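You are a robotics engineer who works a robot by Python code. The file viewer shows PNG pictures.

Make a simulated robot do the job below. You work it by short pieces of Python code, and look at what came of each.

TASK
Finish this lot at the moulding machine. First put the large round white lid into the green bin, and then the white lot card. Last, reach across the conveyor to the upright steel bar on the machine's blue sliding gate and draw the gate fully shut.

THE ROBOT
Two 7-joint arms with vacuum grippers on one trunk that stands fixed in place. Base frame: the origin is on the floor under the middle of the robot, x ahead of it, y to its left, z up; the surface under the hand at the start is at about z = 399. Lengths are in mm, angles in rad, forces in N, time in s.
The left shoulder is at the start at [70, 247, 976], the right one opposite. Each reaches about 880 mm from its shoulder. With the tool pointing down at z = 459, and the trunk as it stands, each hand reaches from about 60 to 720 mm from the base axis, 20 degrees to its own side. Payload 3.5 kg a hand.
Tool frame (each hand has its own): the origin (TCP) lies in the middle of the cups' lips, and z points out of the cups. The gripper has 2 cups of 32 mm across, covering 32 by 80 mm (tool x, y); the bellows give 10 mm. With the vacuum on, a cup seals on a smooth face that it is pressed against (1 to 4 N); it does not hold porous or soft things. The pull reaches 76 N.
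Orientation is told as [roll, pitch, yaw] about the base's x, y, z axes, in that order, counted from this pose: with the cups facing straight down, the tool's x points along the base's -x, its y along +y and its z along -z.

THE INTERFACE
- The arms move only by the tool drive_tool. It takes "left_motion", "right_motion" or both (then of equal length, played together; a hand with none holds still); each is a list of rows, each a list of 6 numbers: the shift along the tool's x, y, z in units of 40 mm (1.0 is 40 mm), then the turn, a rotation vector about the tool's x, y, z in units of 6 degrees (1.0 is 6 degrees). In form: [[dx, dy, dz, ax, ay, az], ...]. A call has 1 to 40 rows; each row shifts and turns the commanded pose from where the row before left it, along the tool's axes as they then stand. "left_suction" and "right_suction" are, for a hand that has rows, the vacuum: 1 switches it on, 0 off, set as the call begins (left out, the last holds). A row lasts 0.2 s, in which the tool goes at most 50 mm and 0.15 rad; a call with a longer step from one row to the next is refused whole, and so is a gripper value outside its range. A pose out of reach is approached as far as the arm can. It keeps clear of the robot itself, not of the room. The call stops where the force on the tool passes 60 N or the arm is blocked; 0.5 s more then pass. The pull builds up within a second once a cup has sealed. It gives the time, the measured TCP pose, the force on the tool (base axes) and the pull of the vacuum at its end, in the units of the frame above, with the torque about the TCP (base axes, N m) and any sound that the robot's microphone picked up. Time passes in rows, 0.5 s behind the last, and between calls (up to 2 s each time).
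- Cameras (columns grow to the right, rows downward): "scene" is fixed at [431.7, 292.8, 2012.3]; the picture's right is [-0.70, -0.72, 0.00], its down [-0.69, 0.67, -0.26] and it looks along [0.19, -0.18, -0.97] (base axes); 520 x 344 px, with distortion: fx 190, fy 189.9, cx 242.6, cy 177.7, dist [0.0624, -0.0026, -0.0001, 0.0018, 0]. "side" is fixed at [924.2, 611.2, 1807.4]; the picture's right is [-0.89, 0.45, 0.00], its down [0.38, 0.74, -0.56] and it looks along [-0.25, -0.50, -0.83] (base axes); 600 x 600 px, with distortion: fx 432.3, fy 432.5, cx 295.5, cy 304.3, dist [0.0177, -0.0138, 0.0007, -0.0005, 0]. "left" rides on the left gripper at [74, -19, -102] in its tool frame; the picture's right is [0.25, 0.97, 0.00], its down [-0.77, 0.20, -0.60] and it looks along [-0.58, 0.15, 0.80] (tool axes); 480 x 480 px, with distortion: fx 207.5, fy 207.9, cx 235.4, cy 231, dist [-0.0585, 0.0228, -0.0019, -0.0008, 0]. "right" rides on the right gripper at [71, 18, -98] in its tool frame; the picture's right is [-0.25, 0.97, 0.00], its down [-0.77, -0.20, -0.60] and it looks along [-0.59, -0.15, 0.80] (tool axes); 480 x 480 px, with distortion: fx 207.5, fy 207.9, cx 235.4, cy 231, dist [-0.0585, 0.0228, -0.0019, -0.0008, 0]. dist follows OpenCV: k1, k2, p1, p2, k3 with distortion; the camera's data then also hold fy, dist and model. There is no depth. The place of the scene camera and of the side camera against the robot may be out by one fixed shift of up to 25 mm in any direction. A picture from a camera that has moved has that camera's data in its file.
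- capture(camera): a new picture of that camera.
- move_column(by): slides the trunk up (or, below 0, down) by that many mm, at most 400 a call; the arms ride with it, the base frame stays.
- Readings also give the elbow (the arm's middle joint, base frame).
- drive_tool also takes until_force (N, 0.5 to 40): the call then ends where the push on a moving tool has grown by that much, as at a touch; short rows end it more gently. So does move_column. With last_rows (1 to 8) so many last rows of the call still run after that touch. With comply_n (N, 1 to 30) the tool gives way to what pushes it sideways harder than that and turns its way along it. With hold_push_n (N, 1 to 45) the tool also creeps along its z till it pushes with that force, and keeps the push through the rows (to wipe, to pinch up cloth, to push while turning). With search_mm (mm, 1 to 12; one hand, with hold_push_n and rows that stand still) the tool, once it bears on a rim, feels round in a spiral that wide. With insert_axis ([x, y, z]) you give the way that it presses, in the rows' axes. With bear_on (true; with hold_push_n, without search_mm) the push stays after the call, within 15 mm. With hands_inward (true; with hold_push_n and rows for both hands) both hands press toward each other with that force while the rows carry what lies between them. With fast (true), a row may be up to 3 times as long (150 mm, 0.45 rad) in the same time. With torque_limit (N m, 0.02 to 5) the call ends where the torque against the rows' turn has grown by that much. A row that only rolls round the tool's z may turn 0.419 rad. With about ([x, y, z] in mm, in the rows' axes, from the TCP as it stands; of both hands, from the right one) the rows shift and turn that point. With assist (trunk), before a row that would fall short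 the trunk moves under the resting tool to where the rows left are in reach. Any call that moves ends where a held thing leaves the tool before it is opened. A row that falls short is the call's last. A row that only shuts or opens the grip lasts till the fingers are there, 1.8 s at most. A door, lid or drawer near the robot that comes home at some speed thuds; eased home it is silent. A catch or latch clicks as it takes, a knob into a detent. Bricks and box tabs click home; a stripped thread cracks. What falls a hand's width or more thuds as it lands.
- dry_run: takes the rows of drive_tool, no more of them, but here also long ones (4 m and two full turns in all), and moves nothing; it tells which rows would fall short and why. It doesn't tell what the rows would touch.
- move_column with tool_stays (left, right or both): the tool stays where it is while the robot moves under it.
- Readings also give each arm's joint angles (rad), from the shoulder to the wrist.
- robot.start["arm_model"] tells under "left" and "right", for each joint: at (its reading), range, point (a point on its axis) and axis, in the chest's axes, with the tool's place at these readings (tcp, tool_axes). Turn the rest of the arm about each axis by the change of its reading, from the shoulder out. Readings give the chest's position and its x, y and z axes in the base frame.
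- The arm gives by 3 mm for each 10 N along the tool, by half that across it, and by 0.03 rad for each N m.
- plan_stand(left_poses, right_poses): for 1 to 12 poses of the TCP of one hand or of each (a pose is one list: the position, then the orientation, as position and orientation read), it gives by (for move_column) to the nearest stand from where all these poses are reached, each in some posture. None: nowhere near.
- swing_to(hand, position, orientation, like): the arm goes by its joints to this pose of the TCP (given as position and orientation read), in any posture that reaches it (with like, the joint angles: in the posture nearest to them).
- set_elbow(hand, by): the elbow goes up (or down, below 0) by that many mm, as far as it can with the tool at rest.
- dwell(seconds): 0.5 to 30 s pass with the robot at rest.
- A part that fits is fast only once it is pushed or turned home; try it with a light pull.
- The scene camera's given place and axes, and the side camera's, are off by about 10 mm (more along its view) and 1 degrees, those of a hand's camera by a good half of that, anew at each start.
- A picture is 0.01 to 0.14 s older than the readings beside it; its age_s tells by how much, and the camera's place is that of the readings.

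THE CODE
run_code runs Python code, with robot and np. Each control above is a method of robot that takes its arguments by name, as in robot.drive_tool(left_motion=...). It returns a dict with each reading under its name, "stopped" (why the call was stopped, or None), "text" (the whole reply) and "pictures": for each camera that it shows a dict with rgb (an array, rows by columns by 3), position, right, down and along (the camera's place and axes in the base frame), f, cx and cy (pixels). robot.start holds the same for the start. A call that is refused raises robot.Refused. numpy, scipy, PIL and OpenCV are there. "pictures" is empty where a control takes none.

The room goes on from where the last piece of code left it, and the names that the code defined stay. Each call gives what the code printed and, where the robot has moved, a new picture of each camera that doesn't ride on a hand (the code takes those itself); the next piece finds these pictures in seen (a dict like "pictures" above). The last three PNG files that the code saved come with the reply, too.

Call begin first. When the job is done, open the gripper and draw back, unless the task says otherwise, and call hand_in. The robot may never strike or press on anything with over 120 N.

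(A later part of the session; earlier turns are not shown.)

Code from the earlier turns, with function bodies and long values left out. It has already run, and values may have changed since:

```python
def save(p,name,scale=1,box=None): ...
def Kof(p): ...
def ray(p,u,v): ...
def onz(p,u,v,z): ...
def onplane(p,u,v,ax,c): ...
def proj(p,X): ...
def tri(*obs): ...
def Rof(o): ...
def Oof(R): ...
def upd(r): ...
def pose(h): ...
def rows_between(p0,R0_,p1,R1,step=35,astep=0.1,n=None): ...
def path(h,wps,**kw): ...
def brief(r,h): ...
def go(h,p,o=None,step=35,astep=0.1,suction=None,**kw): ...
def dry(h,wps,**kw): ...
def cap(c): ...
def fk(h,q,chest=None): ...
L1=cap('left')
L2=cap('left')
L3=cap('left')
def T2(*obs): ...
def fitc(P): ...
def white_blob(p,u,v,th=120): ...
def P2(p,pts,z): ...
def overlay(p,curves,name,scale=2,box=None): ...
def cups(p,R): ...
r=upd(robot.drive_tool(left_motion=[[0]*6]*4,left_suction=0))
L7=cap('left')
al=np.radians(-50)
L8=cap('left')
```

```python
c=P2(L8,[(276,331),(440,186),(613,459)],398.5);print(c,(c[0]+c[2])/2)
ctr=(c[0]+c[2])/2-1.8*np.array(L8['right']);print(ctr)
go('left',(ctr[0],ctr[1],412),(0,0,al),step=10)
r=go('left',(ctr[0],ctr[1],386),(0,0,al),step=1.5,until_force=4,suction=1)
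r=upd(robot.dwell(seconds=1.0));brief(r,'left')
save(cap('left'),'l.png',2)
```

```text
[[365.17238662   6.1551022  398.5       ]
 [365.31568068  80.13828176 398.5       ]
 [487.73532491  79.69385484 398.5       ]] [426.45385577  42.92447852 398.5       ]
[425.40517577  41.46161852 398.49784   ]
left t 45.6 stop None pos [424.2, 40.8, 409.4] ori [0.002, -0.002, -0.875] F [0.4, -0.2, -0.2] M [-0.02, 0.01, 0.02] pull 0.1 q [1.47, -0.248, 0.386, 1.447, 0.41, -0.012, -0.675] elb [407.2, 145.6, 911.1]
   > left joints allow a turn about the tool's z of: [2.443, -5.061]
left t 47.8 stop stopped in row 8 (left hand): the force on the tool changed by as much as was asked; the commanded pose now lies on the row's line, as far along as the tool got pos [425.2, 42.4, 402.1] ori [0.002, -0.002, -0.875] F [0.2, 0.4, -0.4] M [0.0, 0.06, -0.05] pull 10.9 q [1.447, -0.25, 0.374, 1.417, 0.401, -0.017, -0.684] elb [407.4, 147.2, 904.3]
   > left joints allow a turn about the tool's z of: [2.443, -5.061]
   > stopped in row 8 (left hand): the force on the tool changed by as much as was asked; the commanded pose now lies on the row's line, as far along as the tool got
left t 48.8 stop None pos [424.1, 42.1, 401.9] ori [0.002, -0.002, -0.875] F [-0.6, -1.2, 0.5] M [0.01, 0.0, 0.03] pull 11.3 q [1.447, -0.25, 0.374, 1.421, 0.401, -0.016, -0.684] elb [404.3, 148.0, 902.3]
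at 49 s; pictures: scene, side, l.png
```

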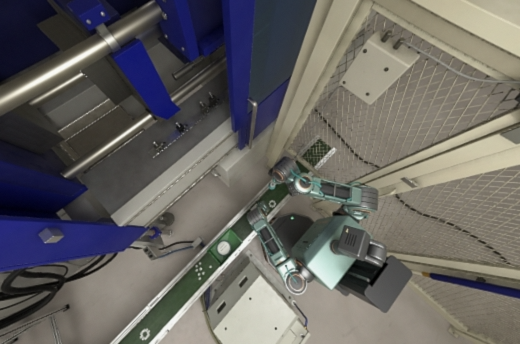

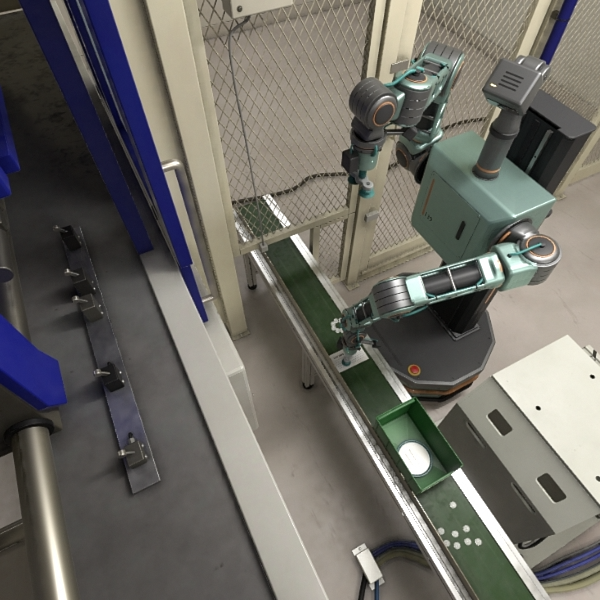

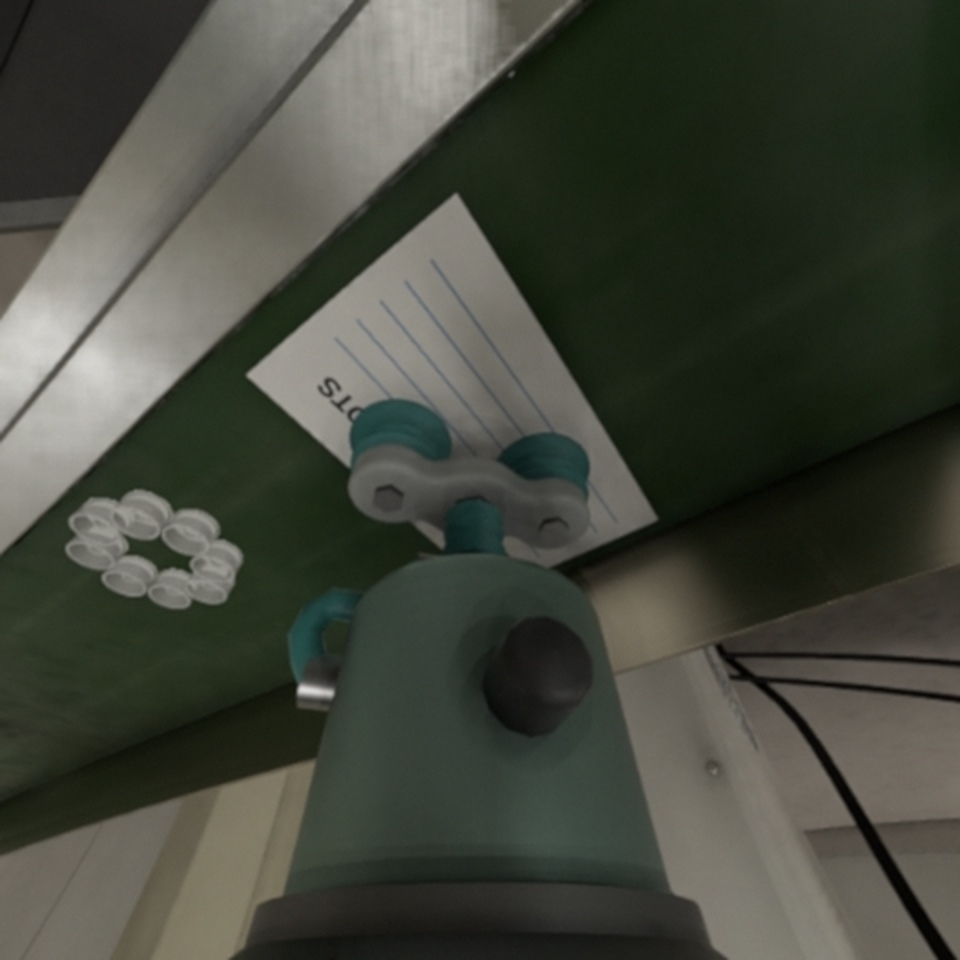

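```python
r=upd(robot.drive_tool(left_motion=[[0,0,0.5/40,0,0,0]]*4+[[0]*6]*4));brief(r,'left')
r=upd(robot.drive_tool(left_motion=[[0,0,-2.5/40,0,0,0]]*8+[[0]*6]*4));brief(r,'left')
L9=cap('left');save(L9,'l.png',2)
```

```text
left t 50.4 stop None pos [424.9, 42.6, 401.9] ori [0.002, -0.002, -0.875] F [-0.7, -0.1, 4.4] M [0.01, 0.04, 0.01] pull 11.1 q [1.443, -0.25, 0.374, 1.417, 0.401, -0.016, -0.686] elb [410.2, 147.6, 904.4]
   > left joints allow a turn about the tool's z of: [2.443, -5.061]
left t 52.9 stop None pos [424.7, 42.4, 419.0] ori [0.002, -0.002, -0.875] F [-0.1, -0.4, 0.0] M [0.0, 0.0, -0.01] pull 10.5 q [1.497, -0.246, 0.391, 1.478, 0.408, -0.01, -0.667] elb [411.7, 146.7, 926.5]
   > left joints allow a turn about the tool's z of: [2.443, -4.538]
at 53 s; pictures: scene, side, l.png
```

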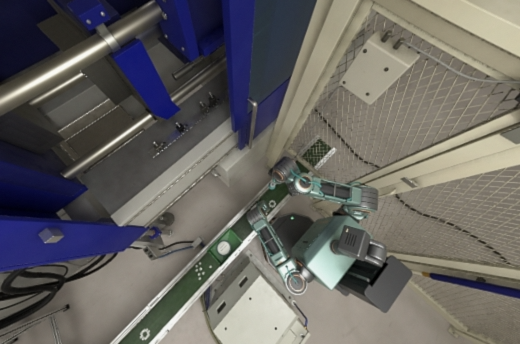

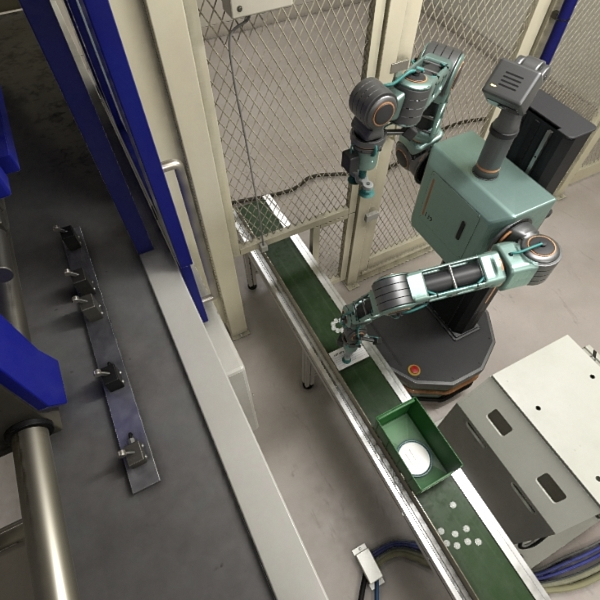

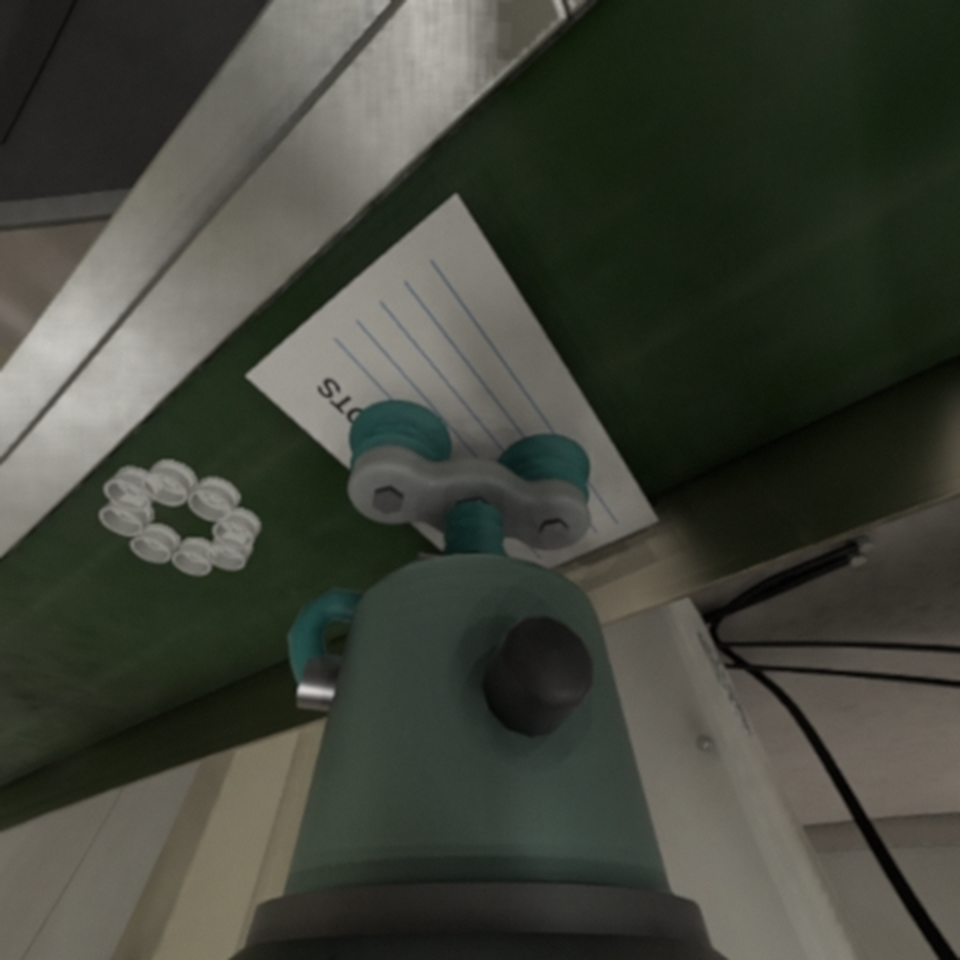

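```python
be=np.radians(55)
go('left',(425,42,560),(0,0,al),step=15)
go('left',(426,230,570),(0,0,be),step=15,astep=0.07)
go('left',(427,445,560),(0,0,be),step=15)
L10=cap('left');save(L10,'l.png',2)
```

```text
left t 55.3 stop None pos [426.7, 40.8, 560.5] ori [0.001, 0.004, -0.868] F [-0.1, 0.1, 0.1] M [0.0, -0.03, 0.03] pull 11.3 q [1.869, -0.182, 0.548, 1.82, 0.475, -0.075, -0.56] elb [409.2, 167.4, 1054.1]
   > left joints allow a turn about the tool's z of: [1.571, -3.84]
left t 61.2 stop None pos [425.1, 230.9, 569.9] ori [-0.001, 0.007, 0.953] F [0.2, -0.1, -0.2] M [0.01, -0.02, -0.03] pull 11.2 q [1.874, 0.414, 0.51, 2.019, 0.602, 0.086, 0.784] elb [398.5, 374.9, 1047.9]
   > left joints allow a turn about the tool's z of: [4.014, -2.269]
left t 64.6 stop None pos [425.7, 443.5, 560.0] ori [0.004, -0.001, 0.961] F [0.8, 0.3, 0.3] M [-0.03, 0.04, -0.01] pull 11.2 q [1.993, 0.805, 0.19, 1.833, 0.485, -0.056, 0.237] elb [309.4, 497.8, 1053.1]
   > left joints allow a turn about the tool's z of: [3.84, -2.967]
at 65 s; pictures: scene, side, l.png
```

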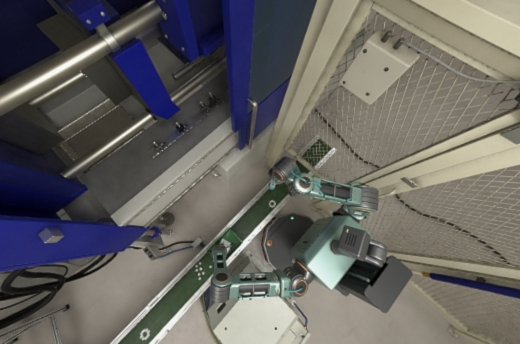

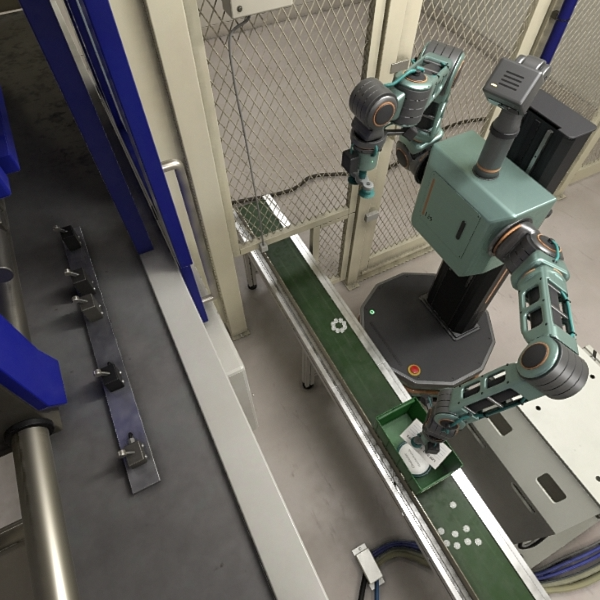

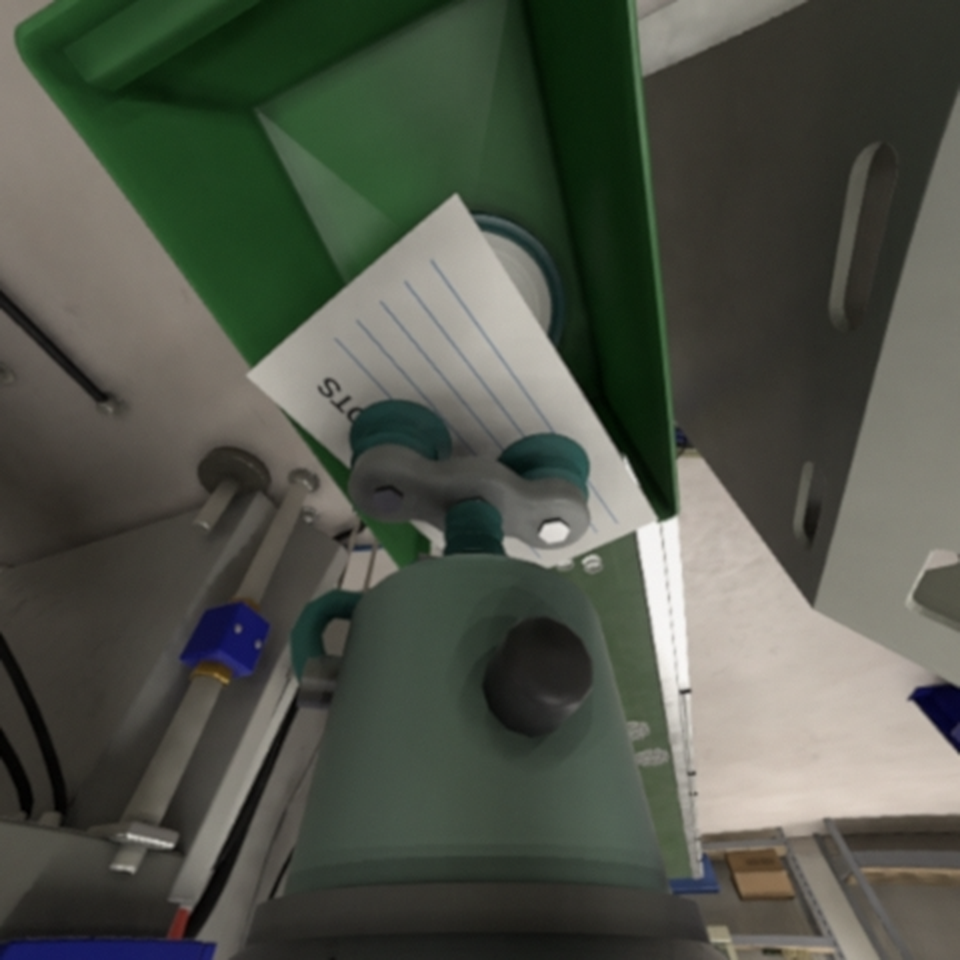

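```python
print('card',P2(L10,[(247,376),(457,193),(658,520)],557))
print('far',P2(L10,[(20,50),(170,255),(400,565)],517));print('near',P2(L10,[(635,10),(655,230),(678,510)],517))
go('left',(427,446,530),(0,0,be),step=10)
go('left',(427,446,440),(0,0,be),step=5,until_force=2.5)
L11=cap('left');save(L11,'l.png',2)
save(cap('side'),'s.png',6,(360,380,490,510))
```

```text
card [[475.59477604 397.36117755 557.        ]
 [405.02419001 377.89156567 557.        ]
 [373.11007225 495.80286229 557.        ]]
far [[499.3403994  314.44998278 517.        ]
 [500.4392068  362.66176588 517.        ]
 [498.75269062 528.37635058 517.        ]]
near [[351.88685406 359.72223454 517.        ]
 [352.01840109 410.44919909 517.        ]
 [352.88832012 539.2653006  517.        ]]
left t 65.8 stop None pos [427.6, 447.8, 531.0] ori [-0.002, -0.001, 0.961] F [0.6, 0.1, 0.0] M [0.0, -0.01, 0.0] pull 11.1 q [1.892, 0.794, 0.213, 1.768, 0.431, -0.044, 0.227] elb [321.0, 495.2, 1032.1]
   > left joints allow a turn about the tool's z of: [4.014, -2.967]
left t 70.0 stop None pos [427.3, 445.3, 440.0] ori [-0.002, 0.001, 0.961] F [0.7, -1.0, 0.1] M [0.05, -0.01, -0.02] pull 11.1 q [1.581, 0.716, 0.288, 1.545, 0.293, -0.033, 0.239] elb [347.5, 474.1, 950.4]
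   > left joints allow a turn about the tool's z of: [4.538, -3.142]
at 70 s; pictures: scene, side, l.png, s.png
```

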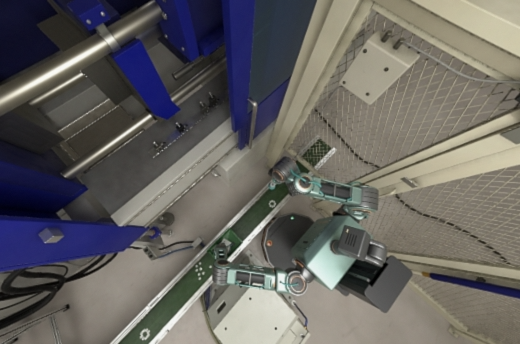

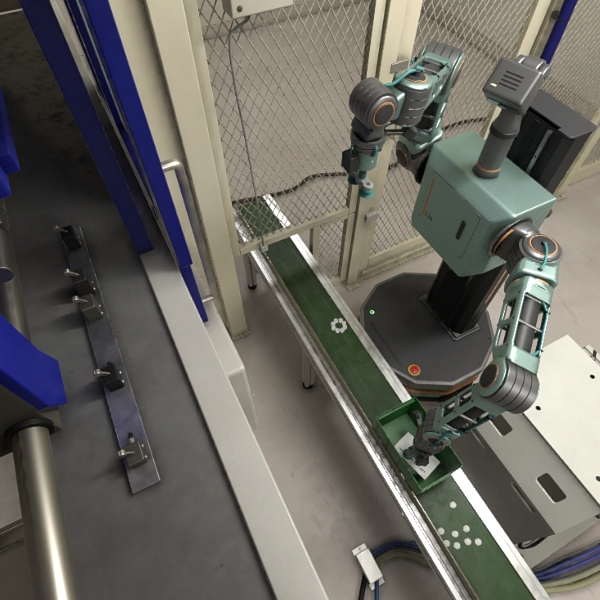

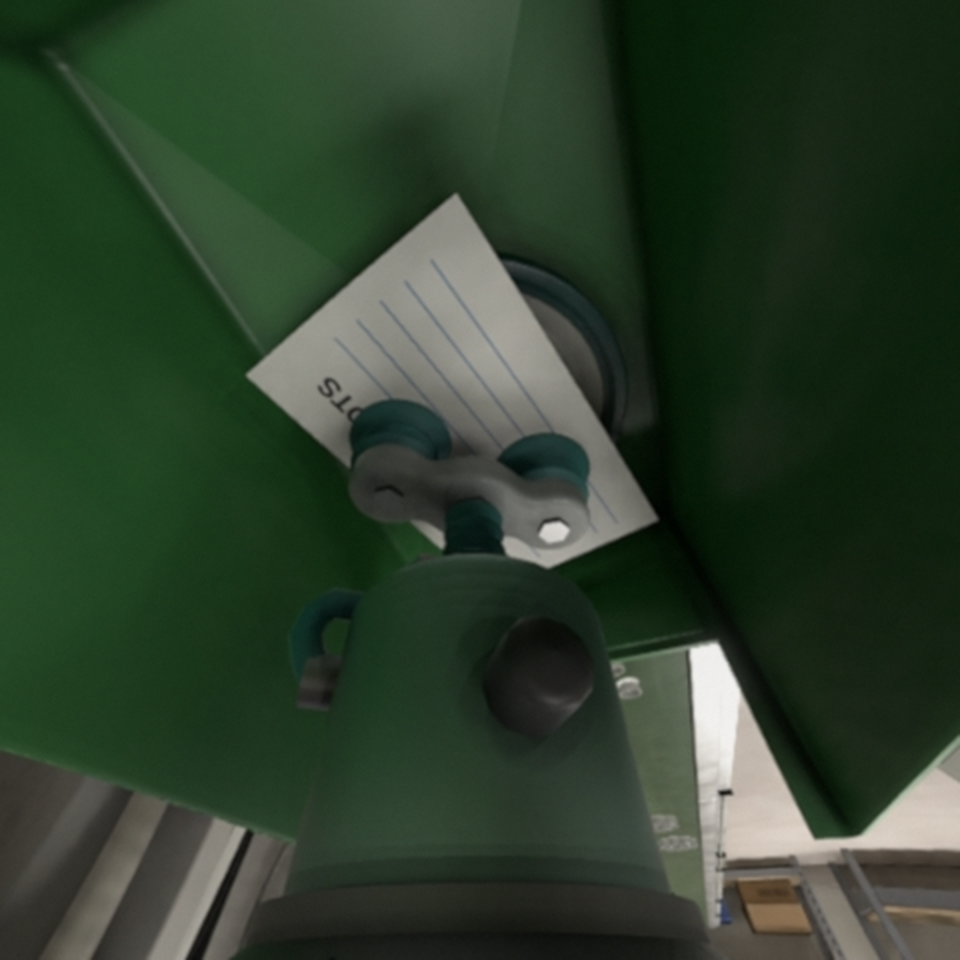

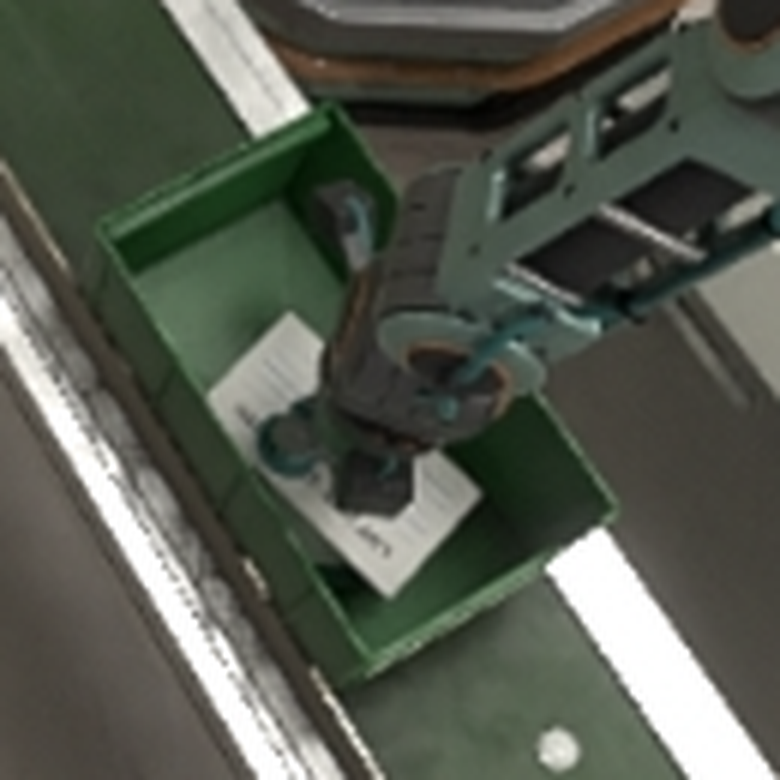

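```python
r=go('left',(426.5,446,406),(0,0,be),step=1.5,until_force=2.5)
save(cap('left'),'l.png',2)
```

```text
left t 74.0 stop stopped in row 17 (left hand): the force on the tool changed by as much as was asked; the commanded pose now lies on the row's line, as far along as the tool got pos [425.8, 445.6, 416.3] ori [0.0, 0.0, 0.964] F [-0.4, -0.5, 0.8] M [0.01, 0.03, -0.01] pull 11.1 q [1.503, 0.691, 0.307, 1.473, 0.262, -0.042, 0.246] elb [347.9, 468.4, 928.3]
   > left joints allow a turn about the tool's z of: [4.887, -3.142]
   > stopped in row 17 (left hand): the force on the tool changed by as much as was asked; the commanded pose now lies on the row's line, as far along as the tool got
at 74 s; pictures: scene, side, l.png
```

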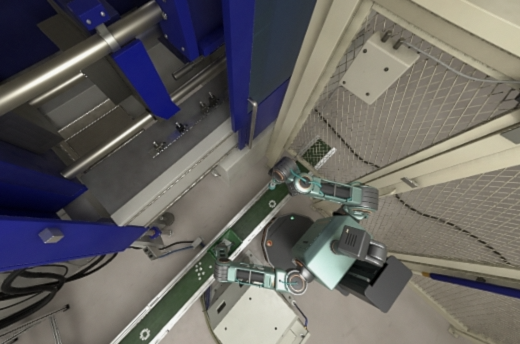

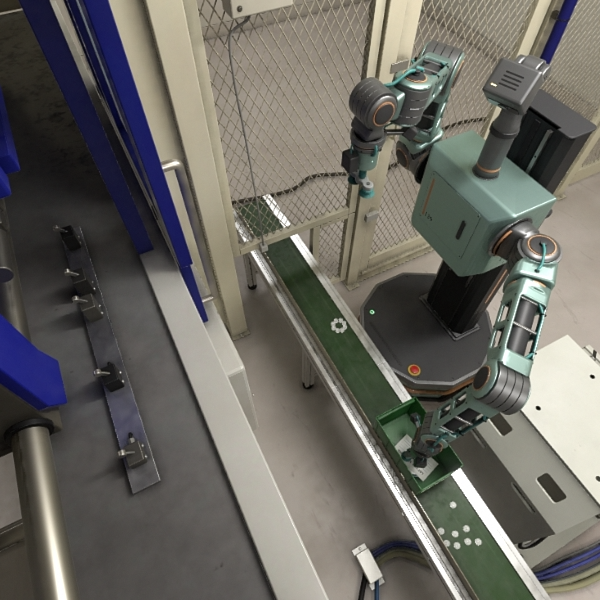

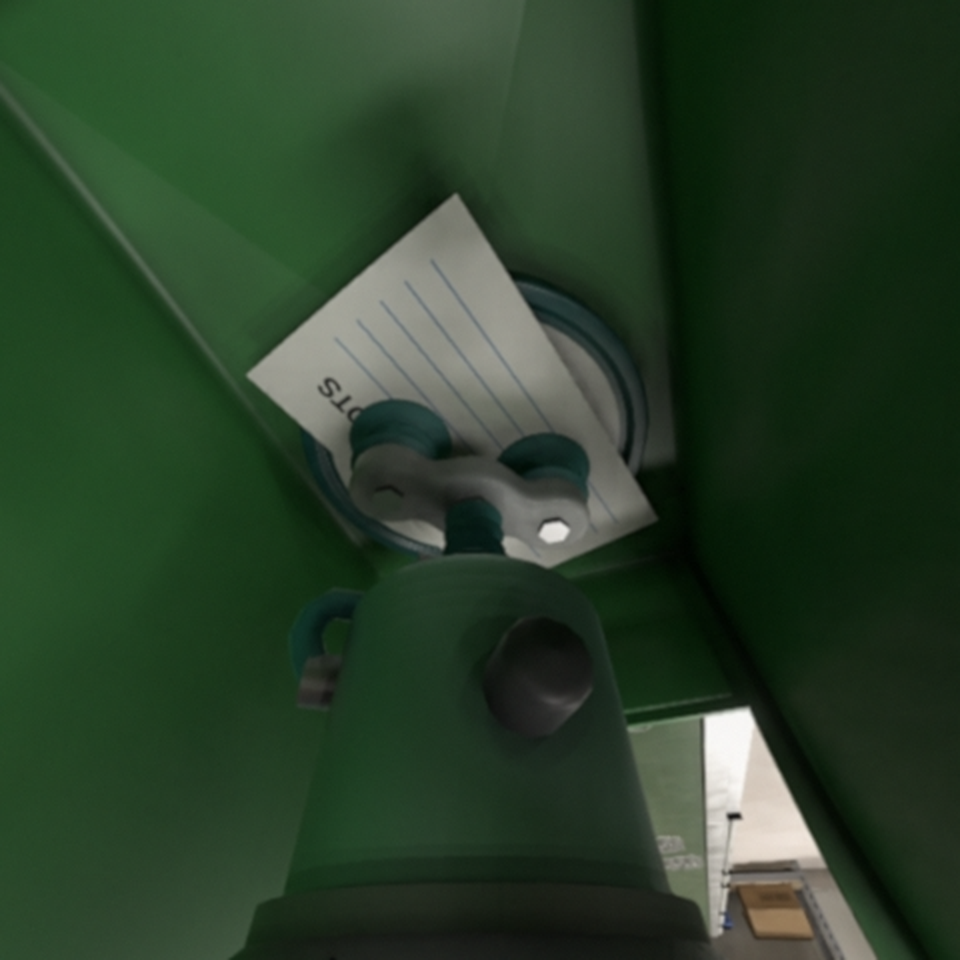

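```python
r=upd(robot.drive_tool(left_motion=[[0]*6]*5,left_suction=0));brief(r,'left')
go('left',(426,445.6,436),(0,0,be),step=4)
go('left',(426,446,600),(0,0,be),step=20)
L12=cap('left');save(L12,'l.png',2)
```

```text
left t 75.7 stop None pos [425.9, 445.7, 416.2] ori [0.0, 0.002, 0.964] F [-0.8, 0.4, 0.6] M [0.01, -0.01, 0.01] pull 0.1 q [1.501, 0.691, 0.307, 1.471, 0.262, -0.044, 0.246] elb [347.9, 468.4, 928.3]
   > left joints allow a turn about the tool's z of: [4.887, -3.142]
left t 77.2 stop None pos [426.8, 445.4, 435.3] ori [0.0, 0.002, 0.964] F [0.3, 1.1, -0.2] M [0.0, 0.01, -0.02] pull 0.0 q [1.571, 0.71, 0.288, 1.536, 0.286, -0.035, 0.243] elb [346.3, 474.0, 948.9]
   > left joints allow a turn about the tool's z of: [4.538, -3.142]
left t 79.4 stop None pos [424.6, 443.9, 601.1] ori [0.001, -0.003, 0.954] F [0.2, 0.0, 0.9] M [0.0, 0.0, -0.01] pull 0.1 q [2.14, 0.815, 0.141, 1.908, 0.534, -0.087, 0.236] elb [294.9, 505.8, 1082.4]
   > left joints allow a turn about the tool's z of: [3.491, -2.967]
at 79 s; pictures: scene, side, l.png
```

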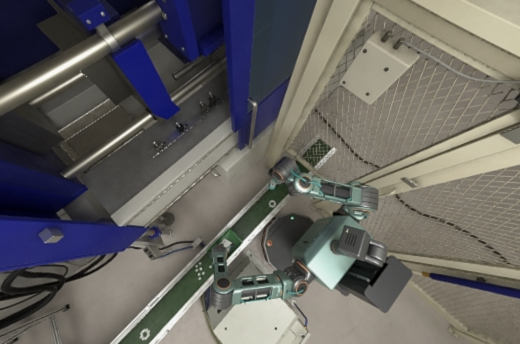

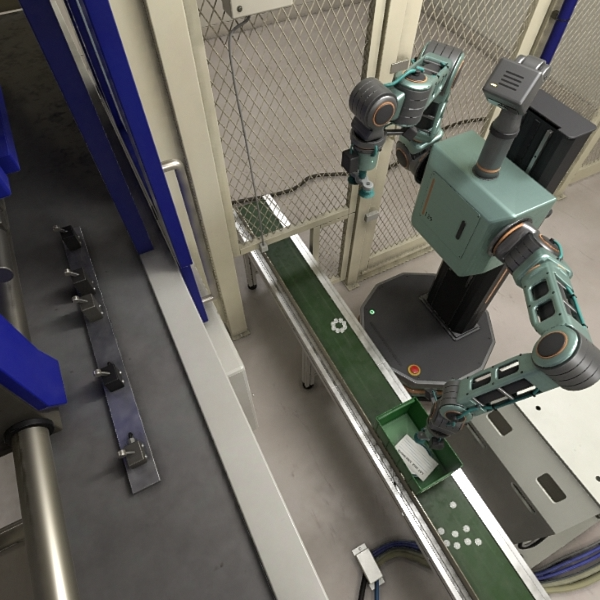

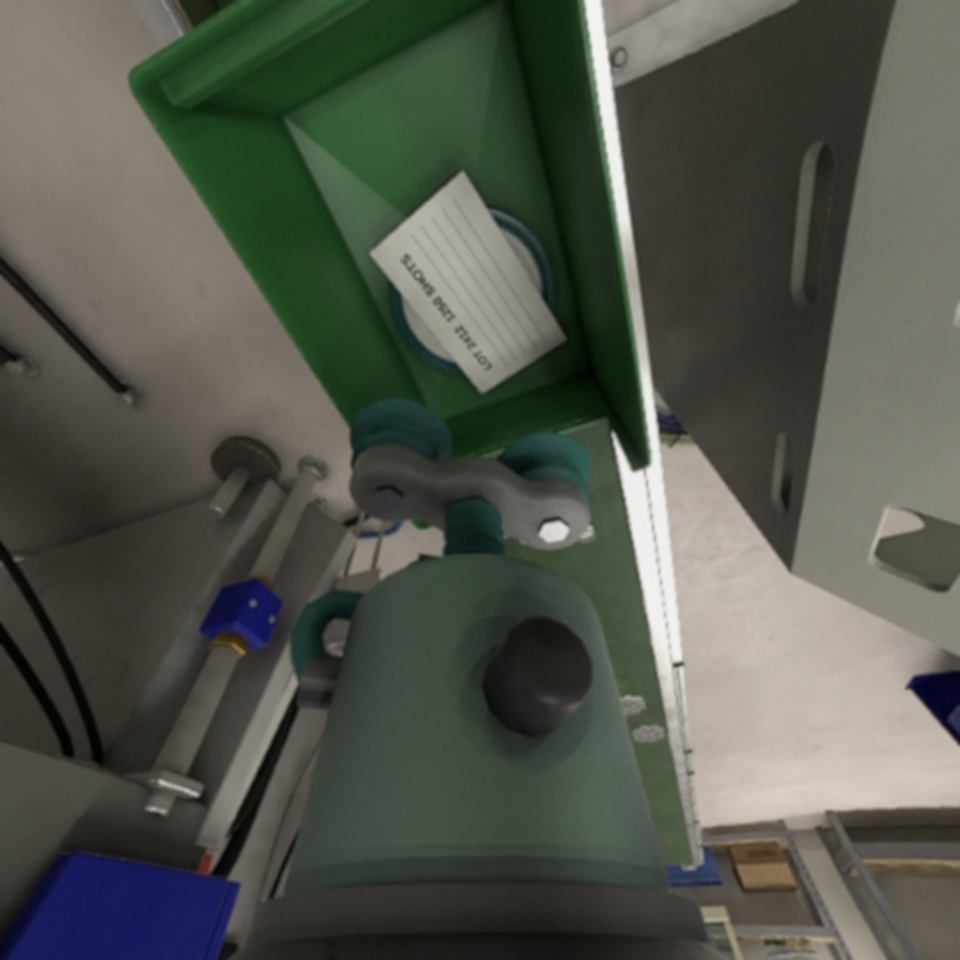

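```python
def Rdir(z,x):
    z=np.array(z,float);z/=np.linalg.norm(z);x=np.array(x,float);x-=z*(x@z);x/=np.linalg.norm(x)
    return np.c_[x,np.cross(z,x),z]
go('left',(450,400,760),(0,0,0),step=30)
Rf=Rdir((1,0,0),(0,0,-1))
dry('left',[((560,350,850),Rdir((1,0,-1),(0,0,-1))),((600,300,1000),Rf)],step=60,astep=0.2)
dry('right',[((560,-100,1150),Rdir((1,0,-1),(0,0,-1))),((600,-150,1100),Rf)],step=60,astep=0.2)
```

```text
left t 81.9 stop None pos [449.8, 400.6, 760.0] ori [0.003, -0.004, -0.001] F [-0.6, -0.6, 1.0] M [0.0, 0.01, -0.01] pull 0.1 q [2.562, 0.59, 0.051, 2.046, 0.564, -0.384, -0.541] elb [258.7, 445.1, 1208.9]
   > left joints allow a turn about the tool's z of: [2.618, -3.665]
every row is in reach
every row is in reach
at 82 s; pictures: scene, side
```

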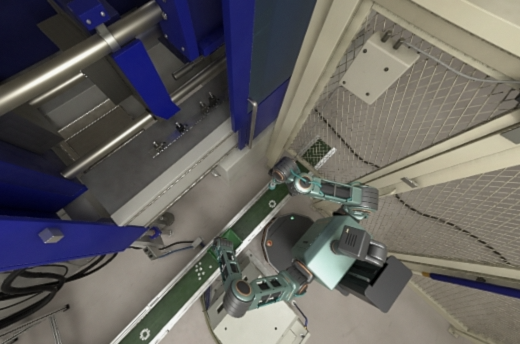

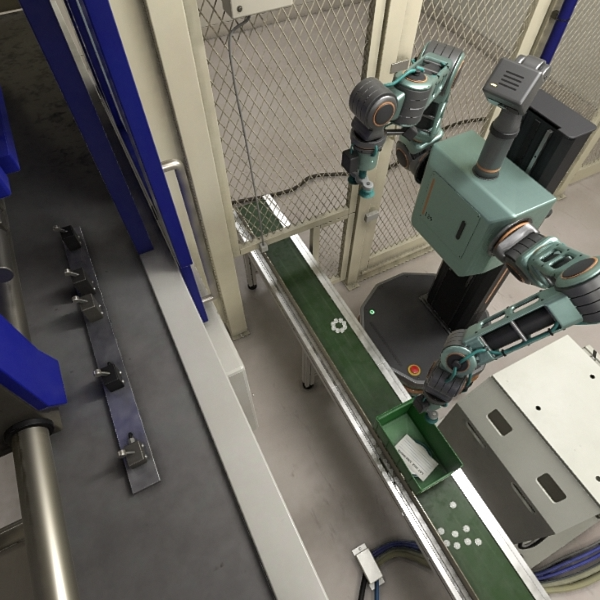

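```python
go('left',(560,350,850),Rdir((1,0,-1),(0,0,-1)),step=25,astep=0.08)
L13=cap('left');save(L13,'l.png',2)
go('left',(620,300,1000),Rf,step=25,astep=0.08)
L14=cap('left');save(L14,'l2.png',2)
```

```text
left t 84.4 stop None pos [561.0, 351.2, 849.3] ori [-0.004, -0.78, 0.008] F [0.1, -0.7, 0.1] M [0.0, 0.03, 0.01] pull 0.0 q [2.683, 0.679, 0.164, 2.187, 0.386, 0.321, -0.475] elb [220.5, 465.9, 1217.8]
   > left joints allow a turn about the tool's z of: [2.618, -3.491]
left t 86.9 stop None pos [620.1, 297.7, 999.0] ori [2.358, -1.564, -2.358] F [-0.1, -0.4, -0.8] M [0.02, 0.0, -0.02] pull 0.0 q [2.604, 0.768, 0.288, 2.218, -0.19, 1.021, -0.97] elb [230.6, 489.0, 1188.4]
   > left joints allow a turn about the tool's z of: [2.793, -4.363]
at 87 s; pictures: scene, side, l.png, l2.png
```

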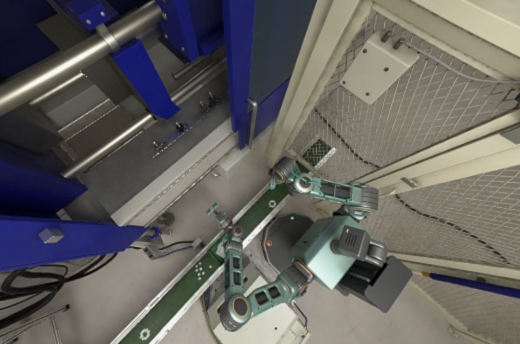

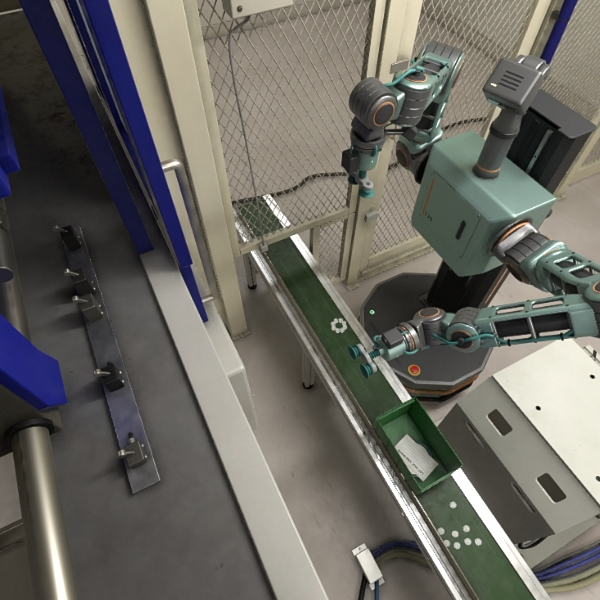

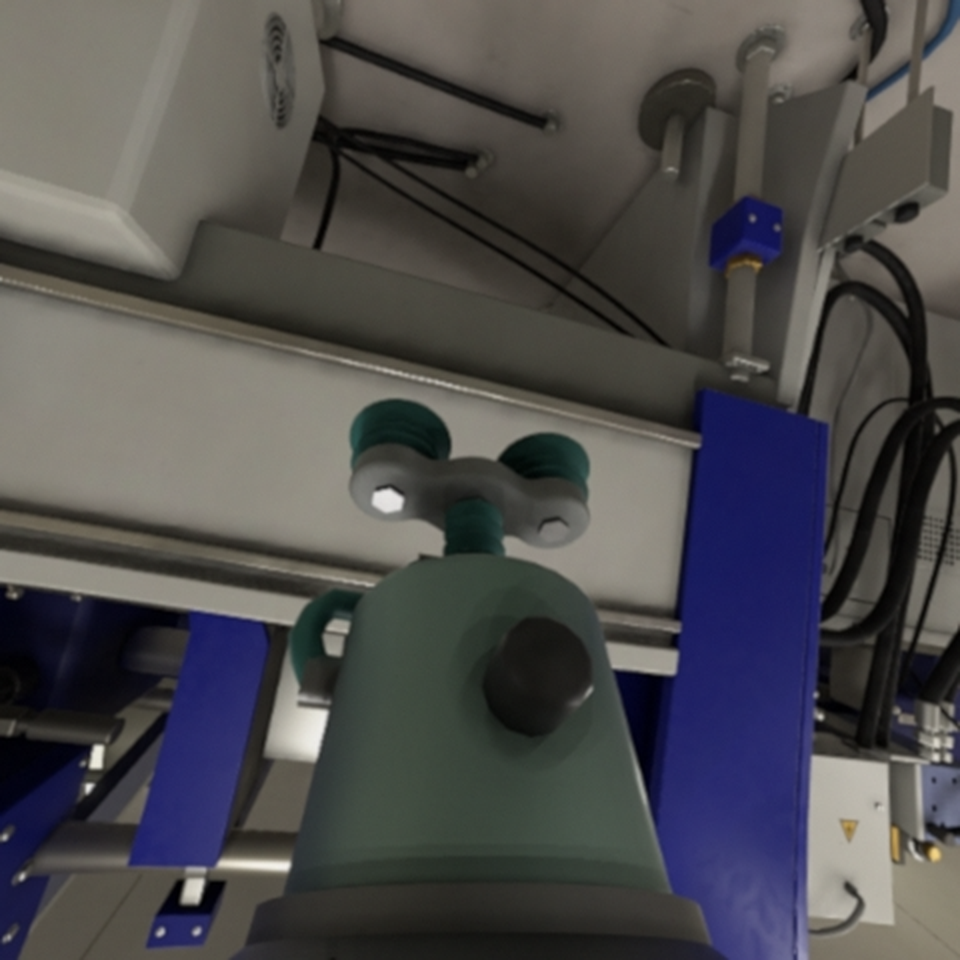

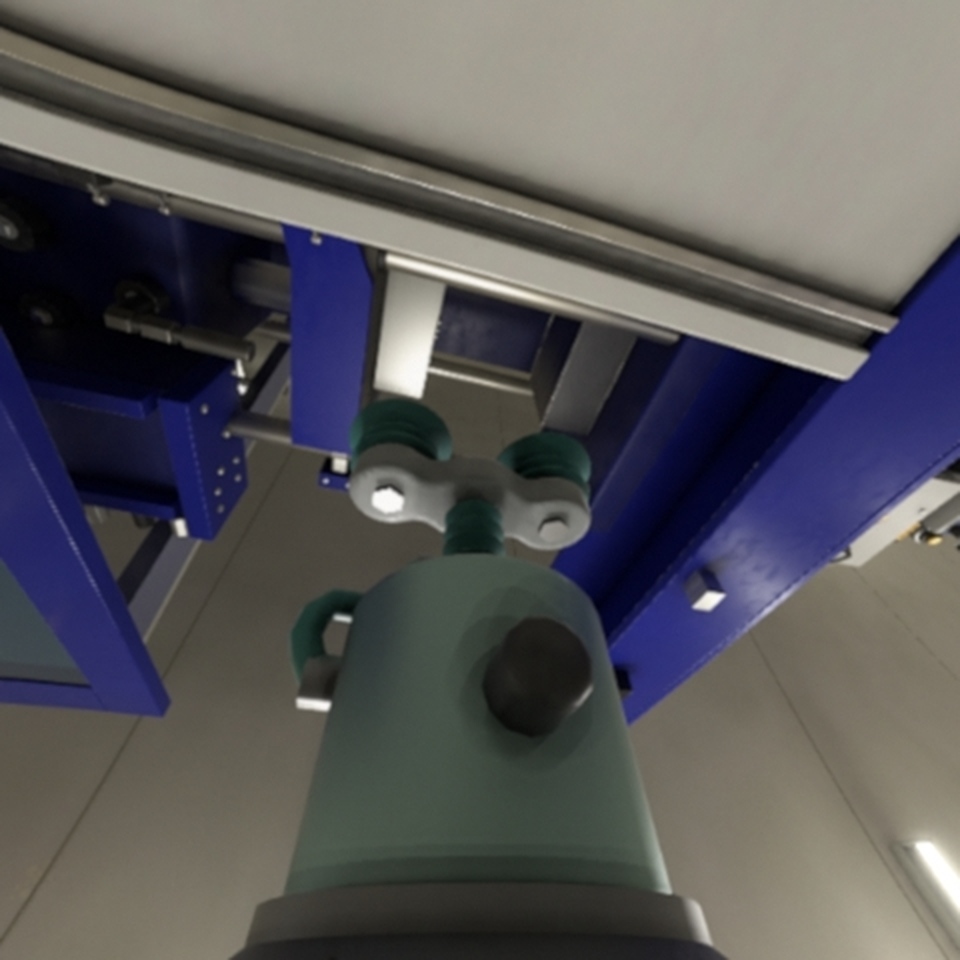

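```python
go('left',(600,220,950),Rdir((1,-0.75,-0.25),(0,0,-1)),step=25,astep=0.08)
L15=cap('left');save(L15,'l.png',2)
go('right',(560,-100,1150),Rdir((1,0,-1),(0,0,-1)),step=25,astep=0.08)
R1=cap('right');save(R1,'r.png',2)
```

```text
left t 89.1 stop None pos [597.5, 220.2, 950.3] ori [-0.006, -1.375, -0.639] F [-0.2, 0.2, -0.1] M [0.05, 0.0, 0.02] pull 0.0 q [2.545, 0.836, 0.234, 2.124, -0.436, 0.25, -1.241] elb [232.2, 507.4, 1166.9]
   > left joints allow a turn about the tool's z of: [1.92, -4.363]
right t 91.5 stop None pos [560.4, -98.1, 1149.2] ori [0.003, -0.789, 0.001] F [-0.4, 0.0, 0.7] M [-0.01, 0.02, -0.02] pull 0.0 q [2.925, 0.152, 0.787, 1.696, 0.824, -0.476, -0.068] elb [168.4, -279.9, 1321.1]
   > right joints allow a turn about the tool's z of: [3.316, -2.967]
at 91 s; pictures: scene, side, l.png, r.png
```

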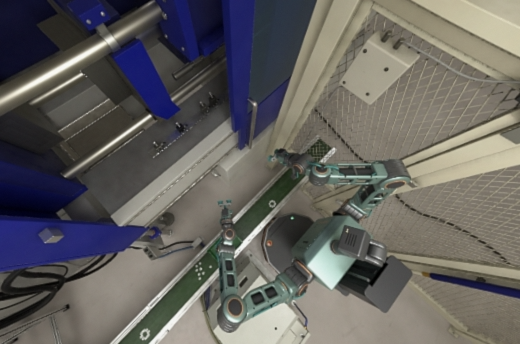

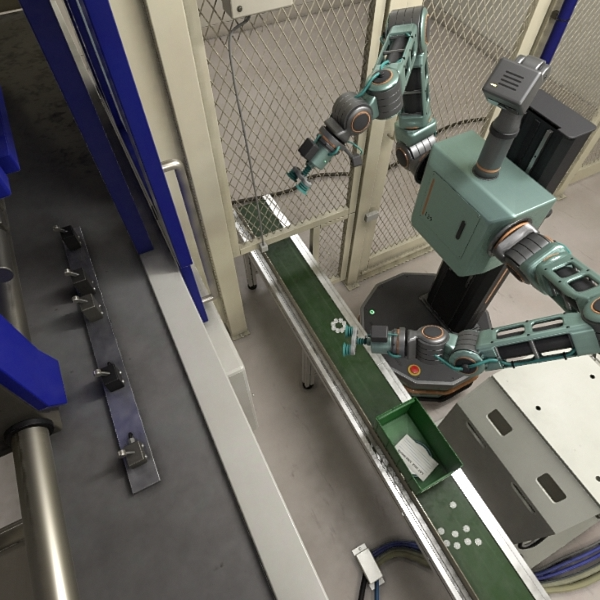

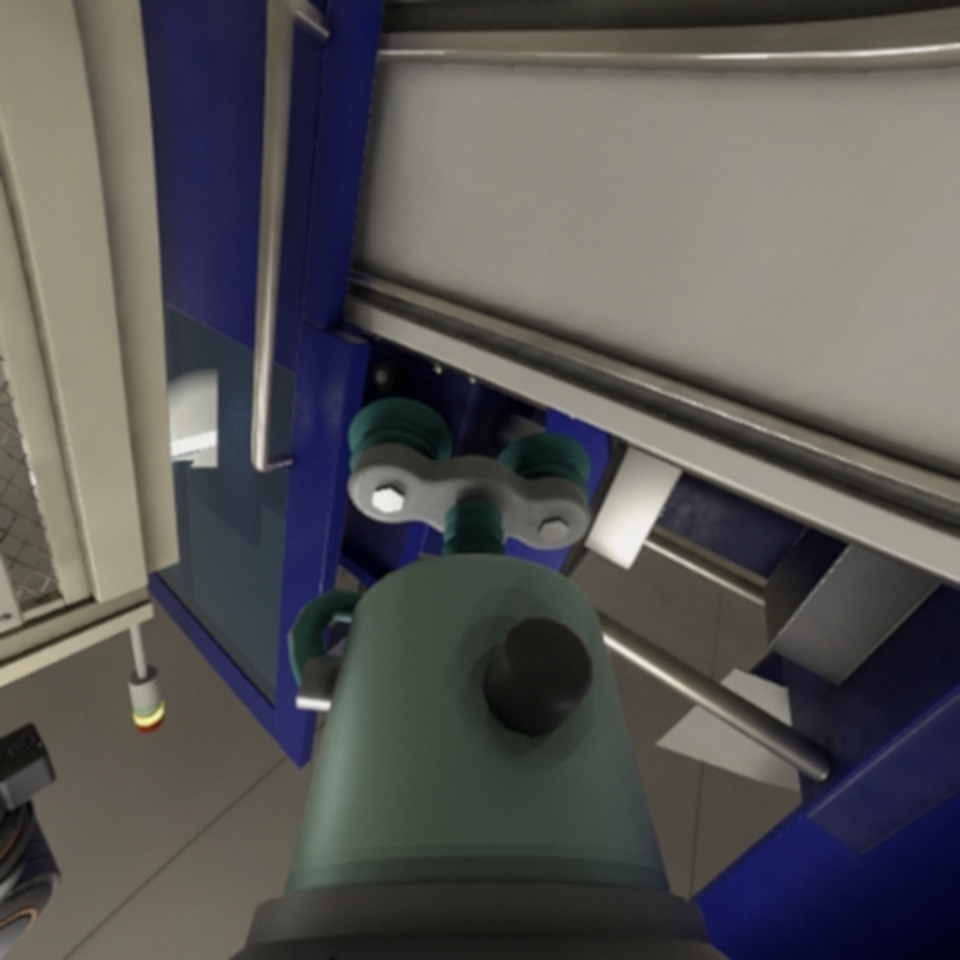

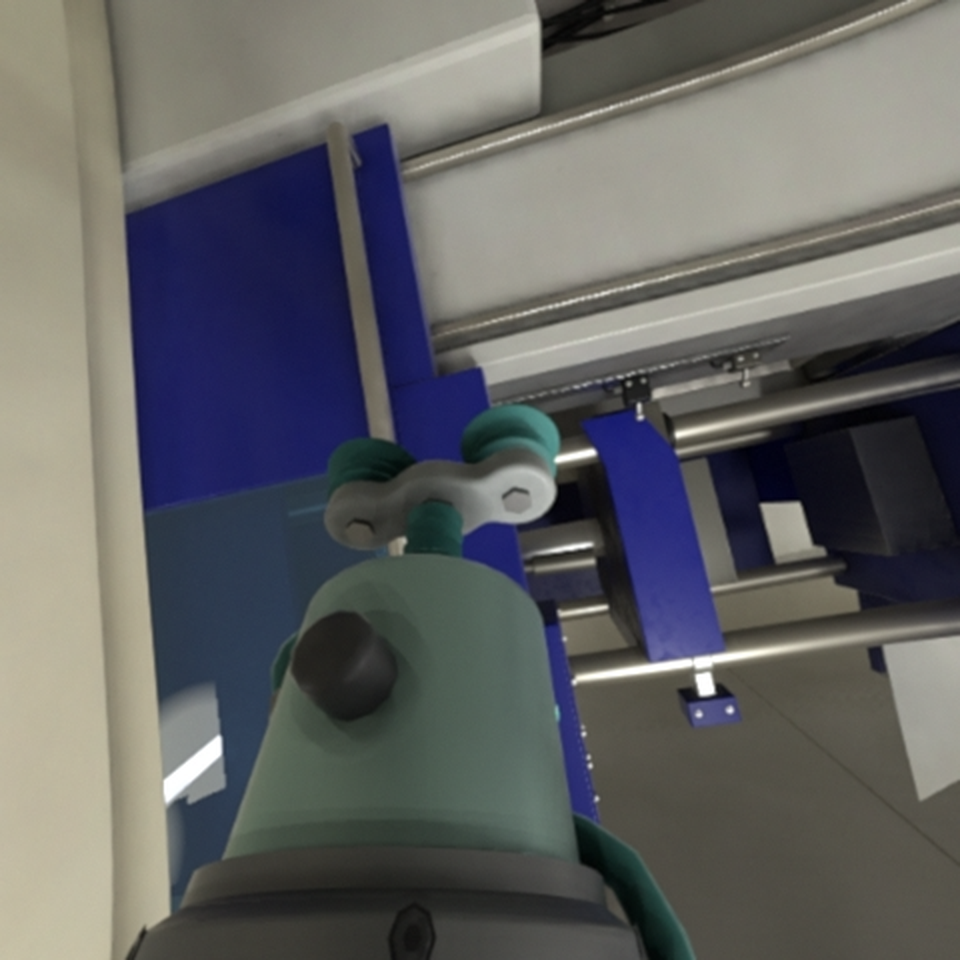

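```python
def r2(p,u,v): return ray(p,(u+.5)/2-.5,(v+.5)/2-.5)
def vline(*obs):
    A=[];b=[]
    for p,u,v in obs:
        o,d=r2(p,u,v);n=np.array([-d[1],d[0]]);n/=np.linalg.norm(n);A.append(n);b.append(n@o[:2])
    A=np.array(A);b=np.array(b);X=np.linalg.lstsq(A,b,rcond=None)[0]
    zs=[]
    for p,u,v in obs:
        o,d=r2(p,u,v);zs.append(round(float(o[2]+d[2]*((X-o[:2])@d[:2])/(d[:2]@d[:2]))))
    return X.round(1),(A@X-b).round(1),zs
print('bar',vline((L15,280,20),(L15,271,200),(L15,262,400),(L15,260,465),(R1,337,130),(R1,359,280),(R1,380,425)))
print('bar -y edge',vline((L15,259,200),(L15,253,400),(R1,348,280),(R1,367,425)))
print('bar +y edge',vline((L15,284,200),(L15,272,400),(R1,371,280),(R1,393,425)))
print('lower foot',T2((L15,326,35),(R1,357,163)))
print('upper frame corner',T2((L15,354,342),(R1,481,368)))
print('window corner',T2((L15,295,373),(R1,385,470)))
print('post edge',vline((L15,145,50),(L15,163,290),(L15,178,560),(R1,110,50),(R1,140,450),(R1,170,850)))
print('jamb rail lower',T2((L13,701,440),(L1,664,778)))
print('jamb rail upper',T2((L13,680,627),(L14,893,322)))
print('jamb sill',T2((L13,676,674),(L14,848,380)))
print('jamb bottom front',T2((L13,703,390),(L1,641,716),(L2,754,857),(L3,874,860)))
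print('jamb bottom front2',T2((L13,828,424),(L1,770,728),(L2,910,870)))
save(L15,'l.png',5,(100,0,220,250));save(R1,'r.png',5,(140,40,270,290))
```

```text
bar (array([ 807. , -216.8]), array([-0.4,  0.8,  0.1, -0.5, -0.3, -0.2,  0.5]), [734, 887, 1125, 1225, 723, 908, 1061])
bar -y edge (array([ 798.6, -225.9]), array([ 0.9, -0.9, -0.9,  0.9]), [890, 1127, 910, 1061])
bar +y edge (array([ 815.3, -207.1]), array([-0. ,  0. , -0.3,  0.3]), [883, 1122, 906, 1062])
lower foot (array([ 856.8, -215.4,  719.8]), [1.0, 1.0])
upper frame corner (array([ 857.8, -115. , 1013.3]), [2.8, 2.8])
window corner (array([ 869.9, -240.8, 1096.4]), [3.4, 3.4])
post edge (array([ 804.9, -494.6]), array([-0.6, -2. ,  2.5,  2.7, -0.9, -1.7]), [759, 1047, 1594, 503, 1027, 1423])
jamb rail lower (array([943.2, 739.1, 687.9]), [0.3, 0.3])
jamb rail upper (array([908.2, 709.5, 945.8]), [1.8, 1.8])
jamb sill (array([ 904.3,  709.5, 1004.2]), [4.3, 4.3])
jamb bottom front (array([904.6, 703.3, 629.5]), [2.5, 3.3, 2.0, 0.5])
jamb bottom front2 (array([905.5, 922.6, 628.2]), [1.8, 2.2, 0.6])
at 91 s; pictures: l.png, r.png
```

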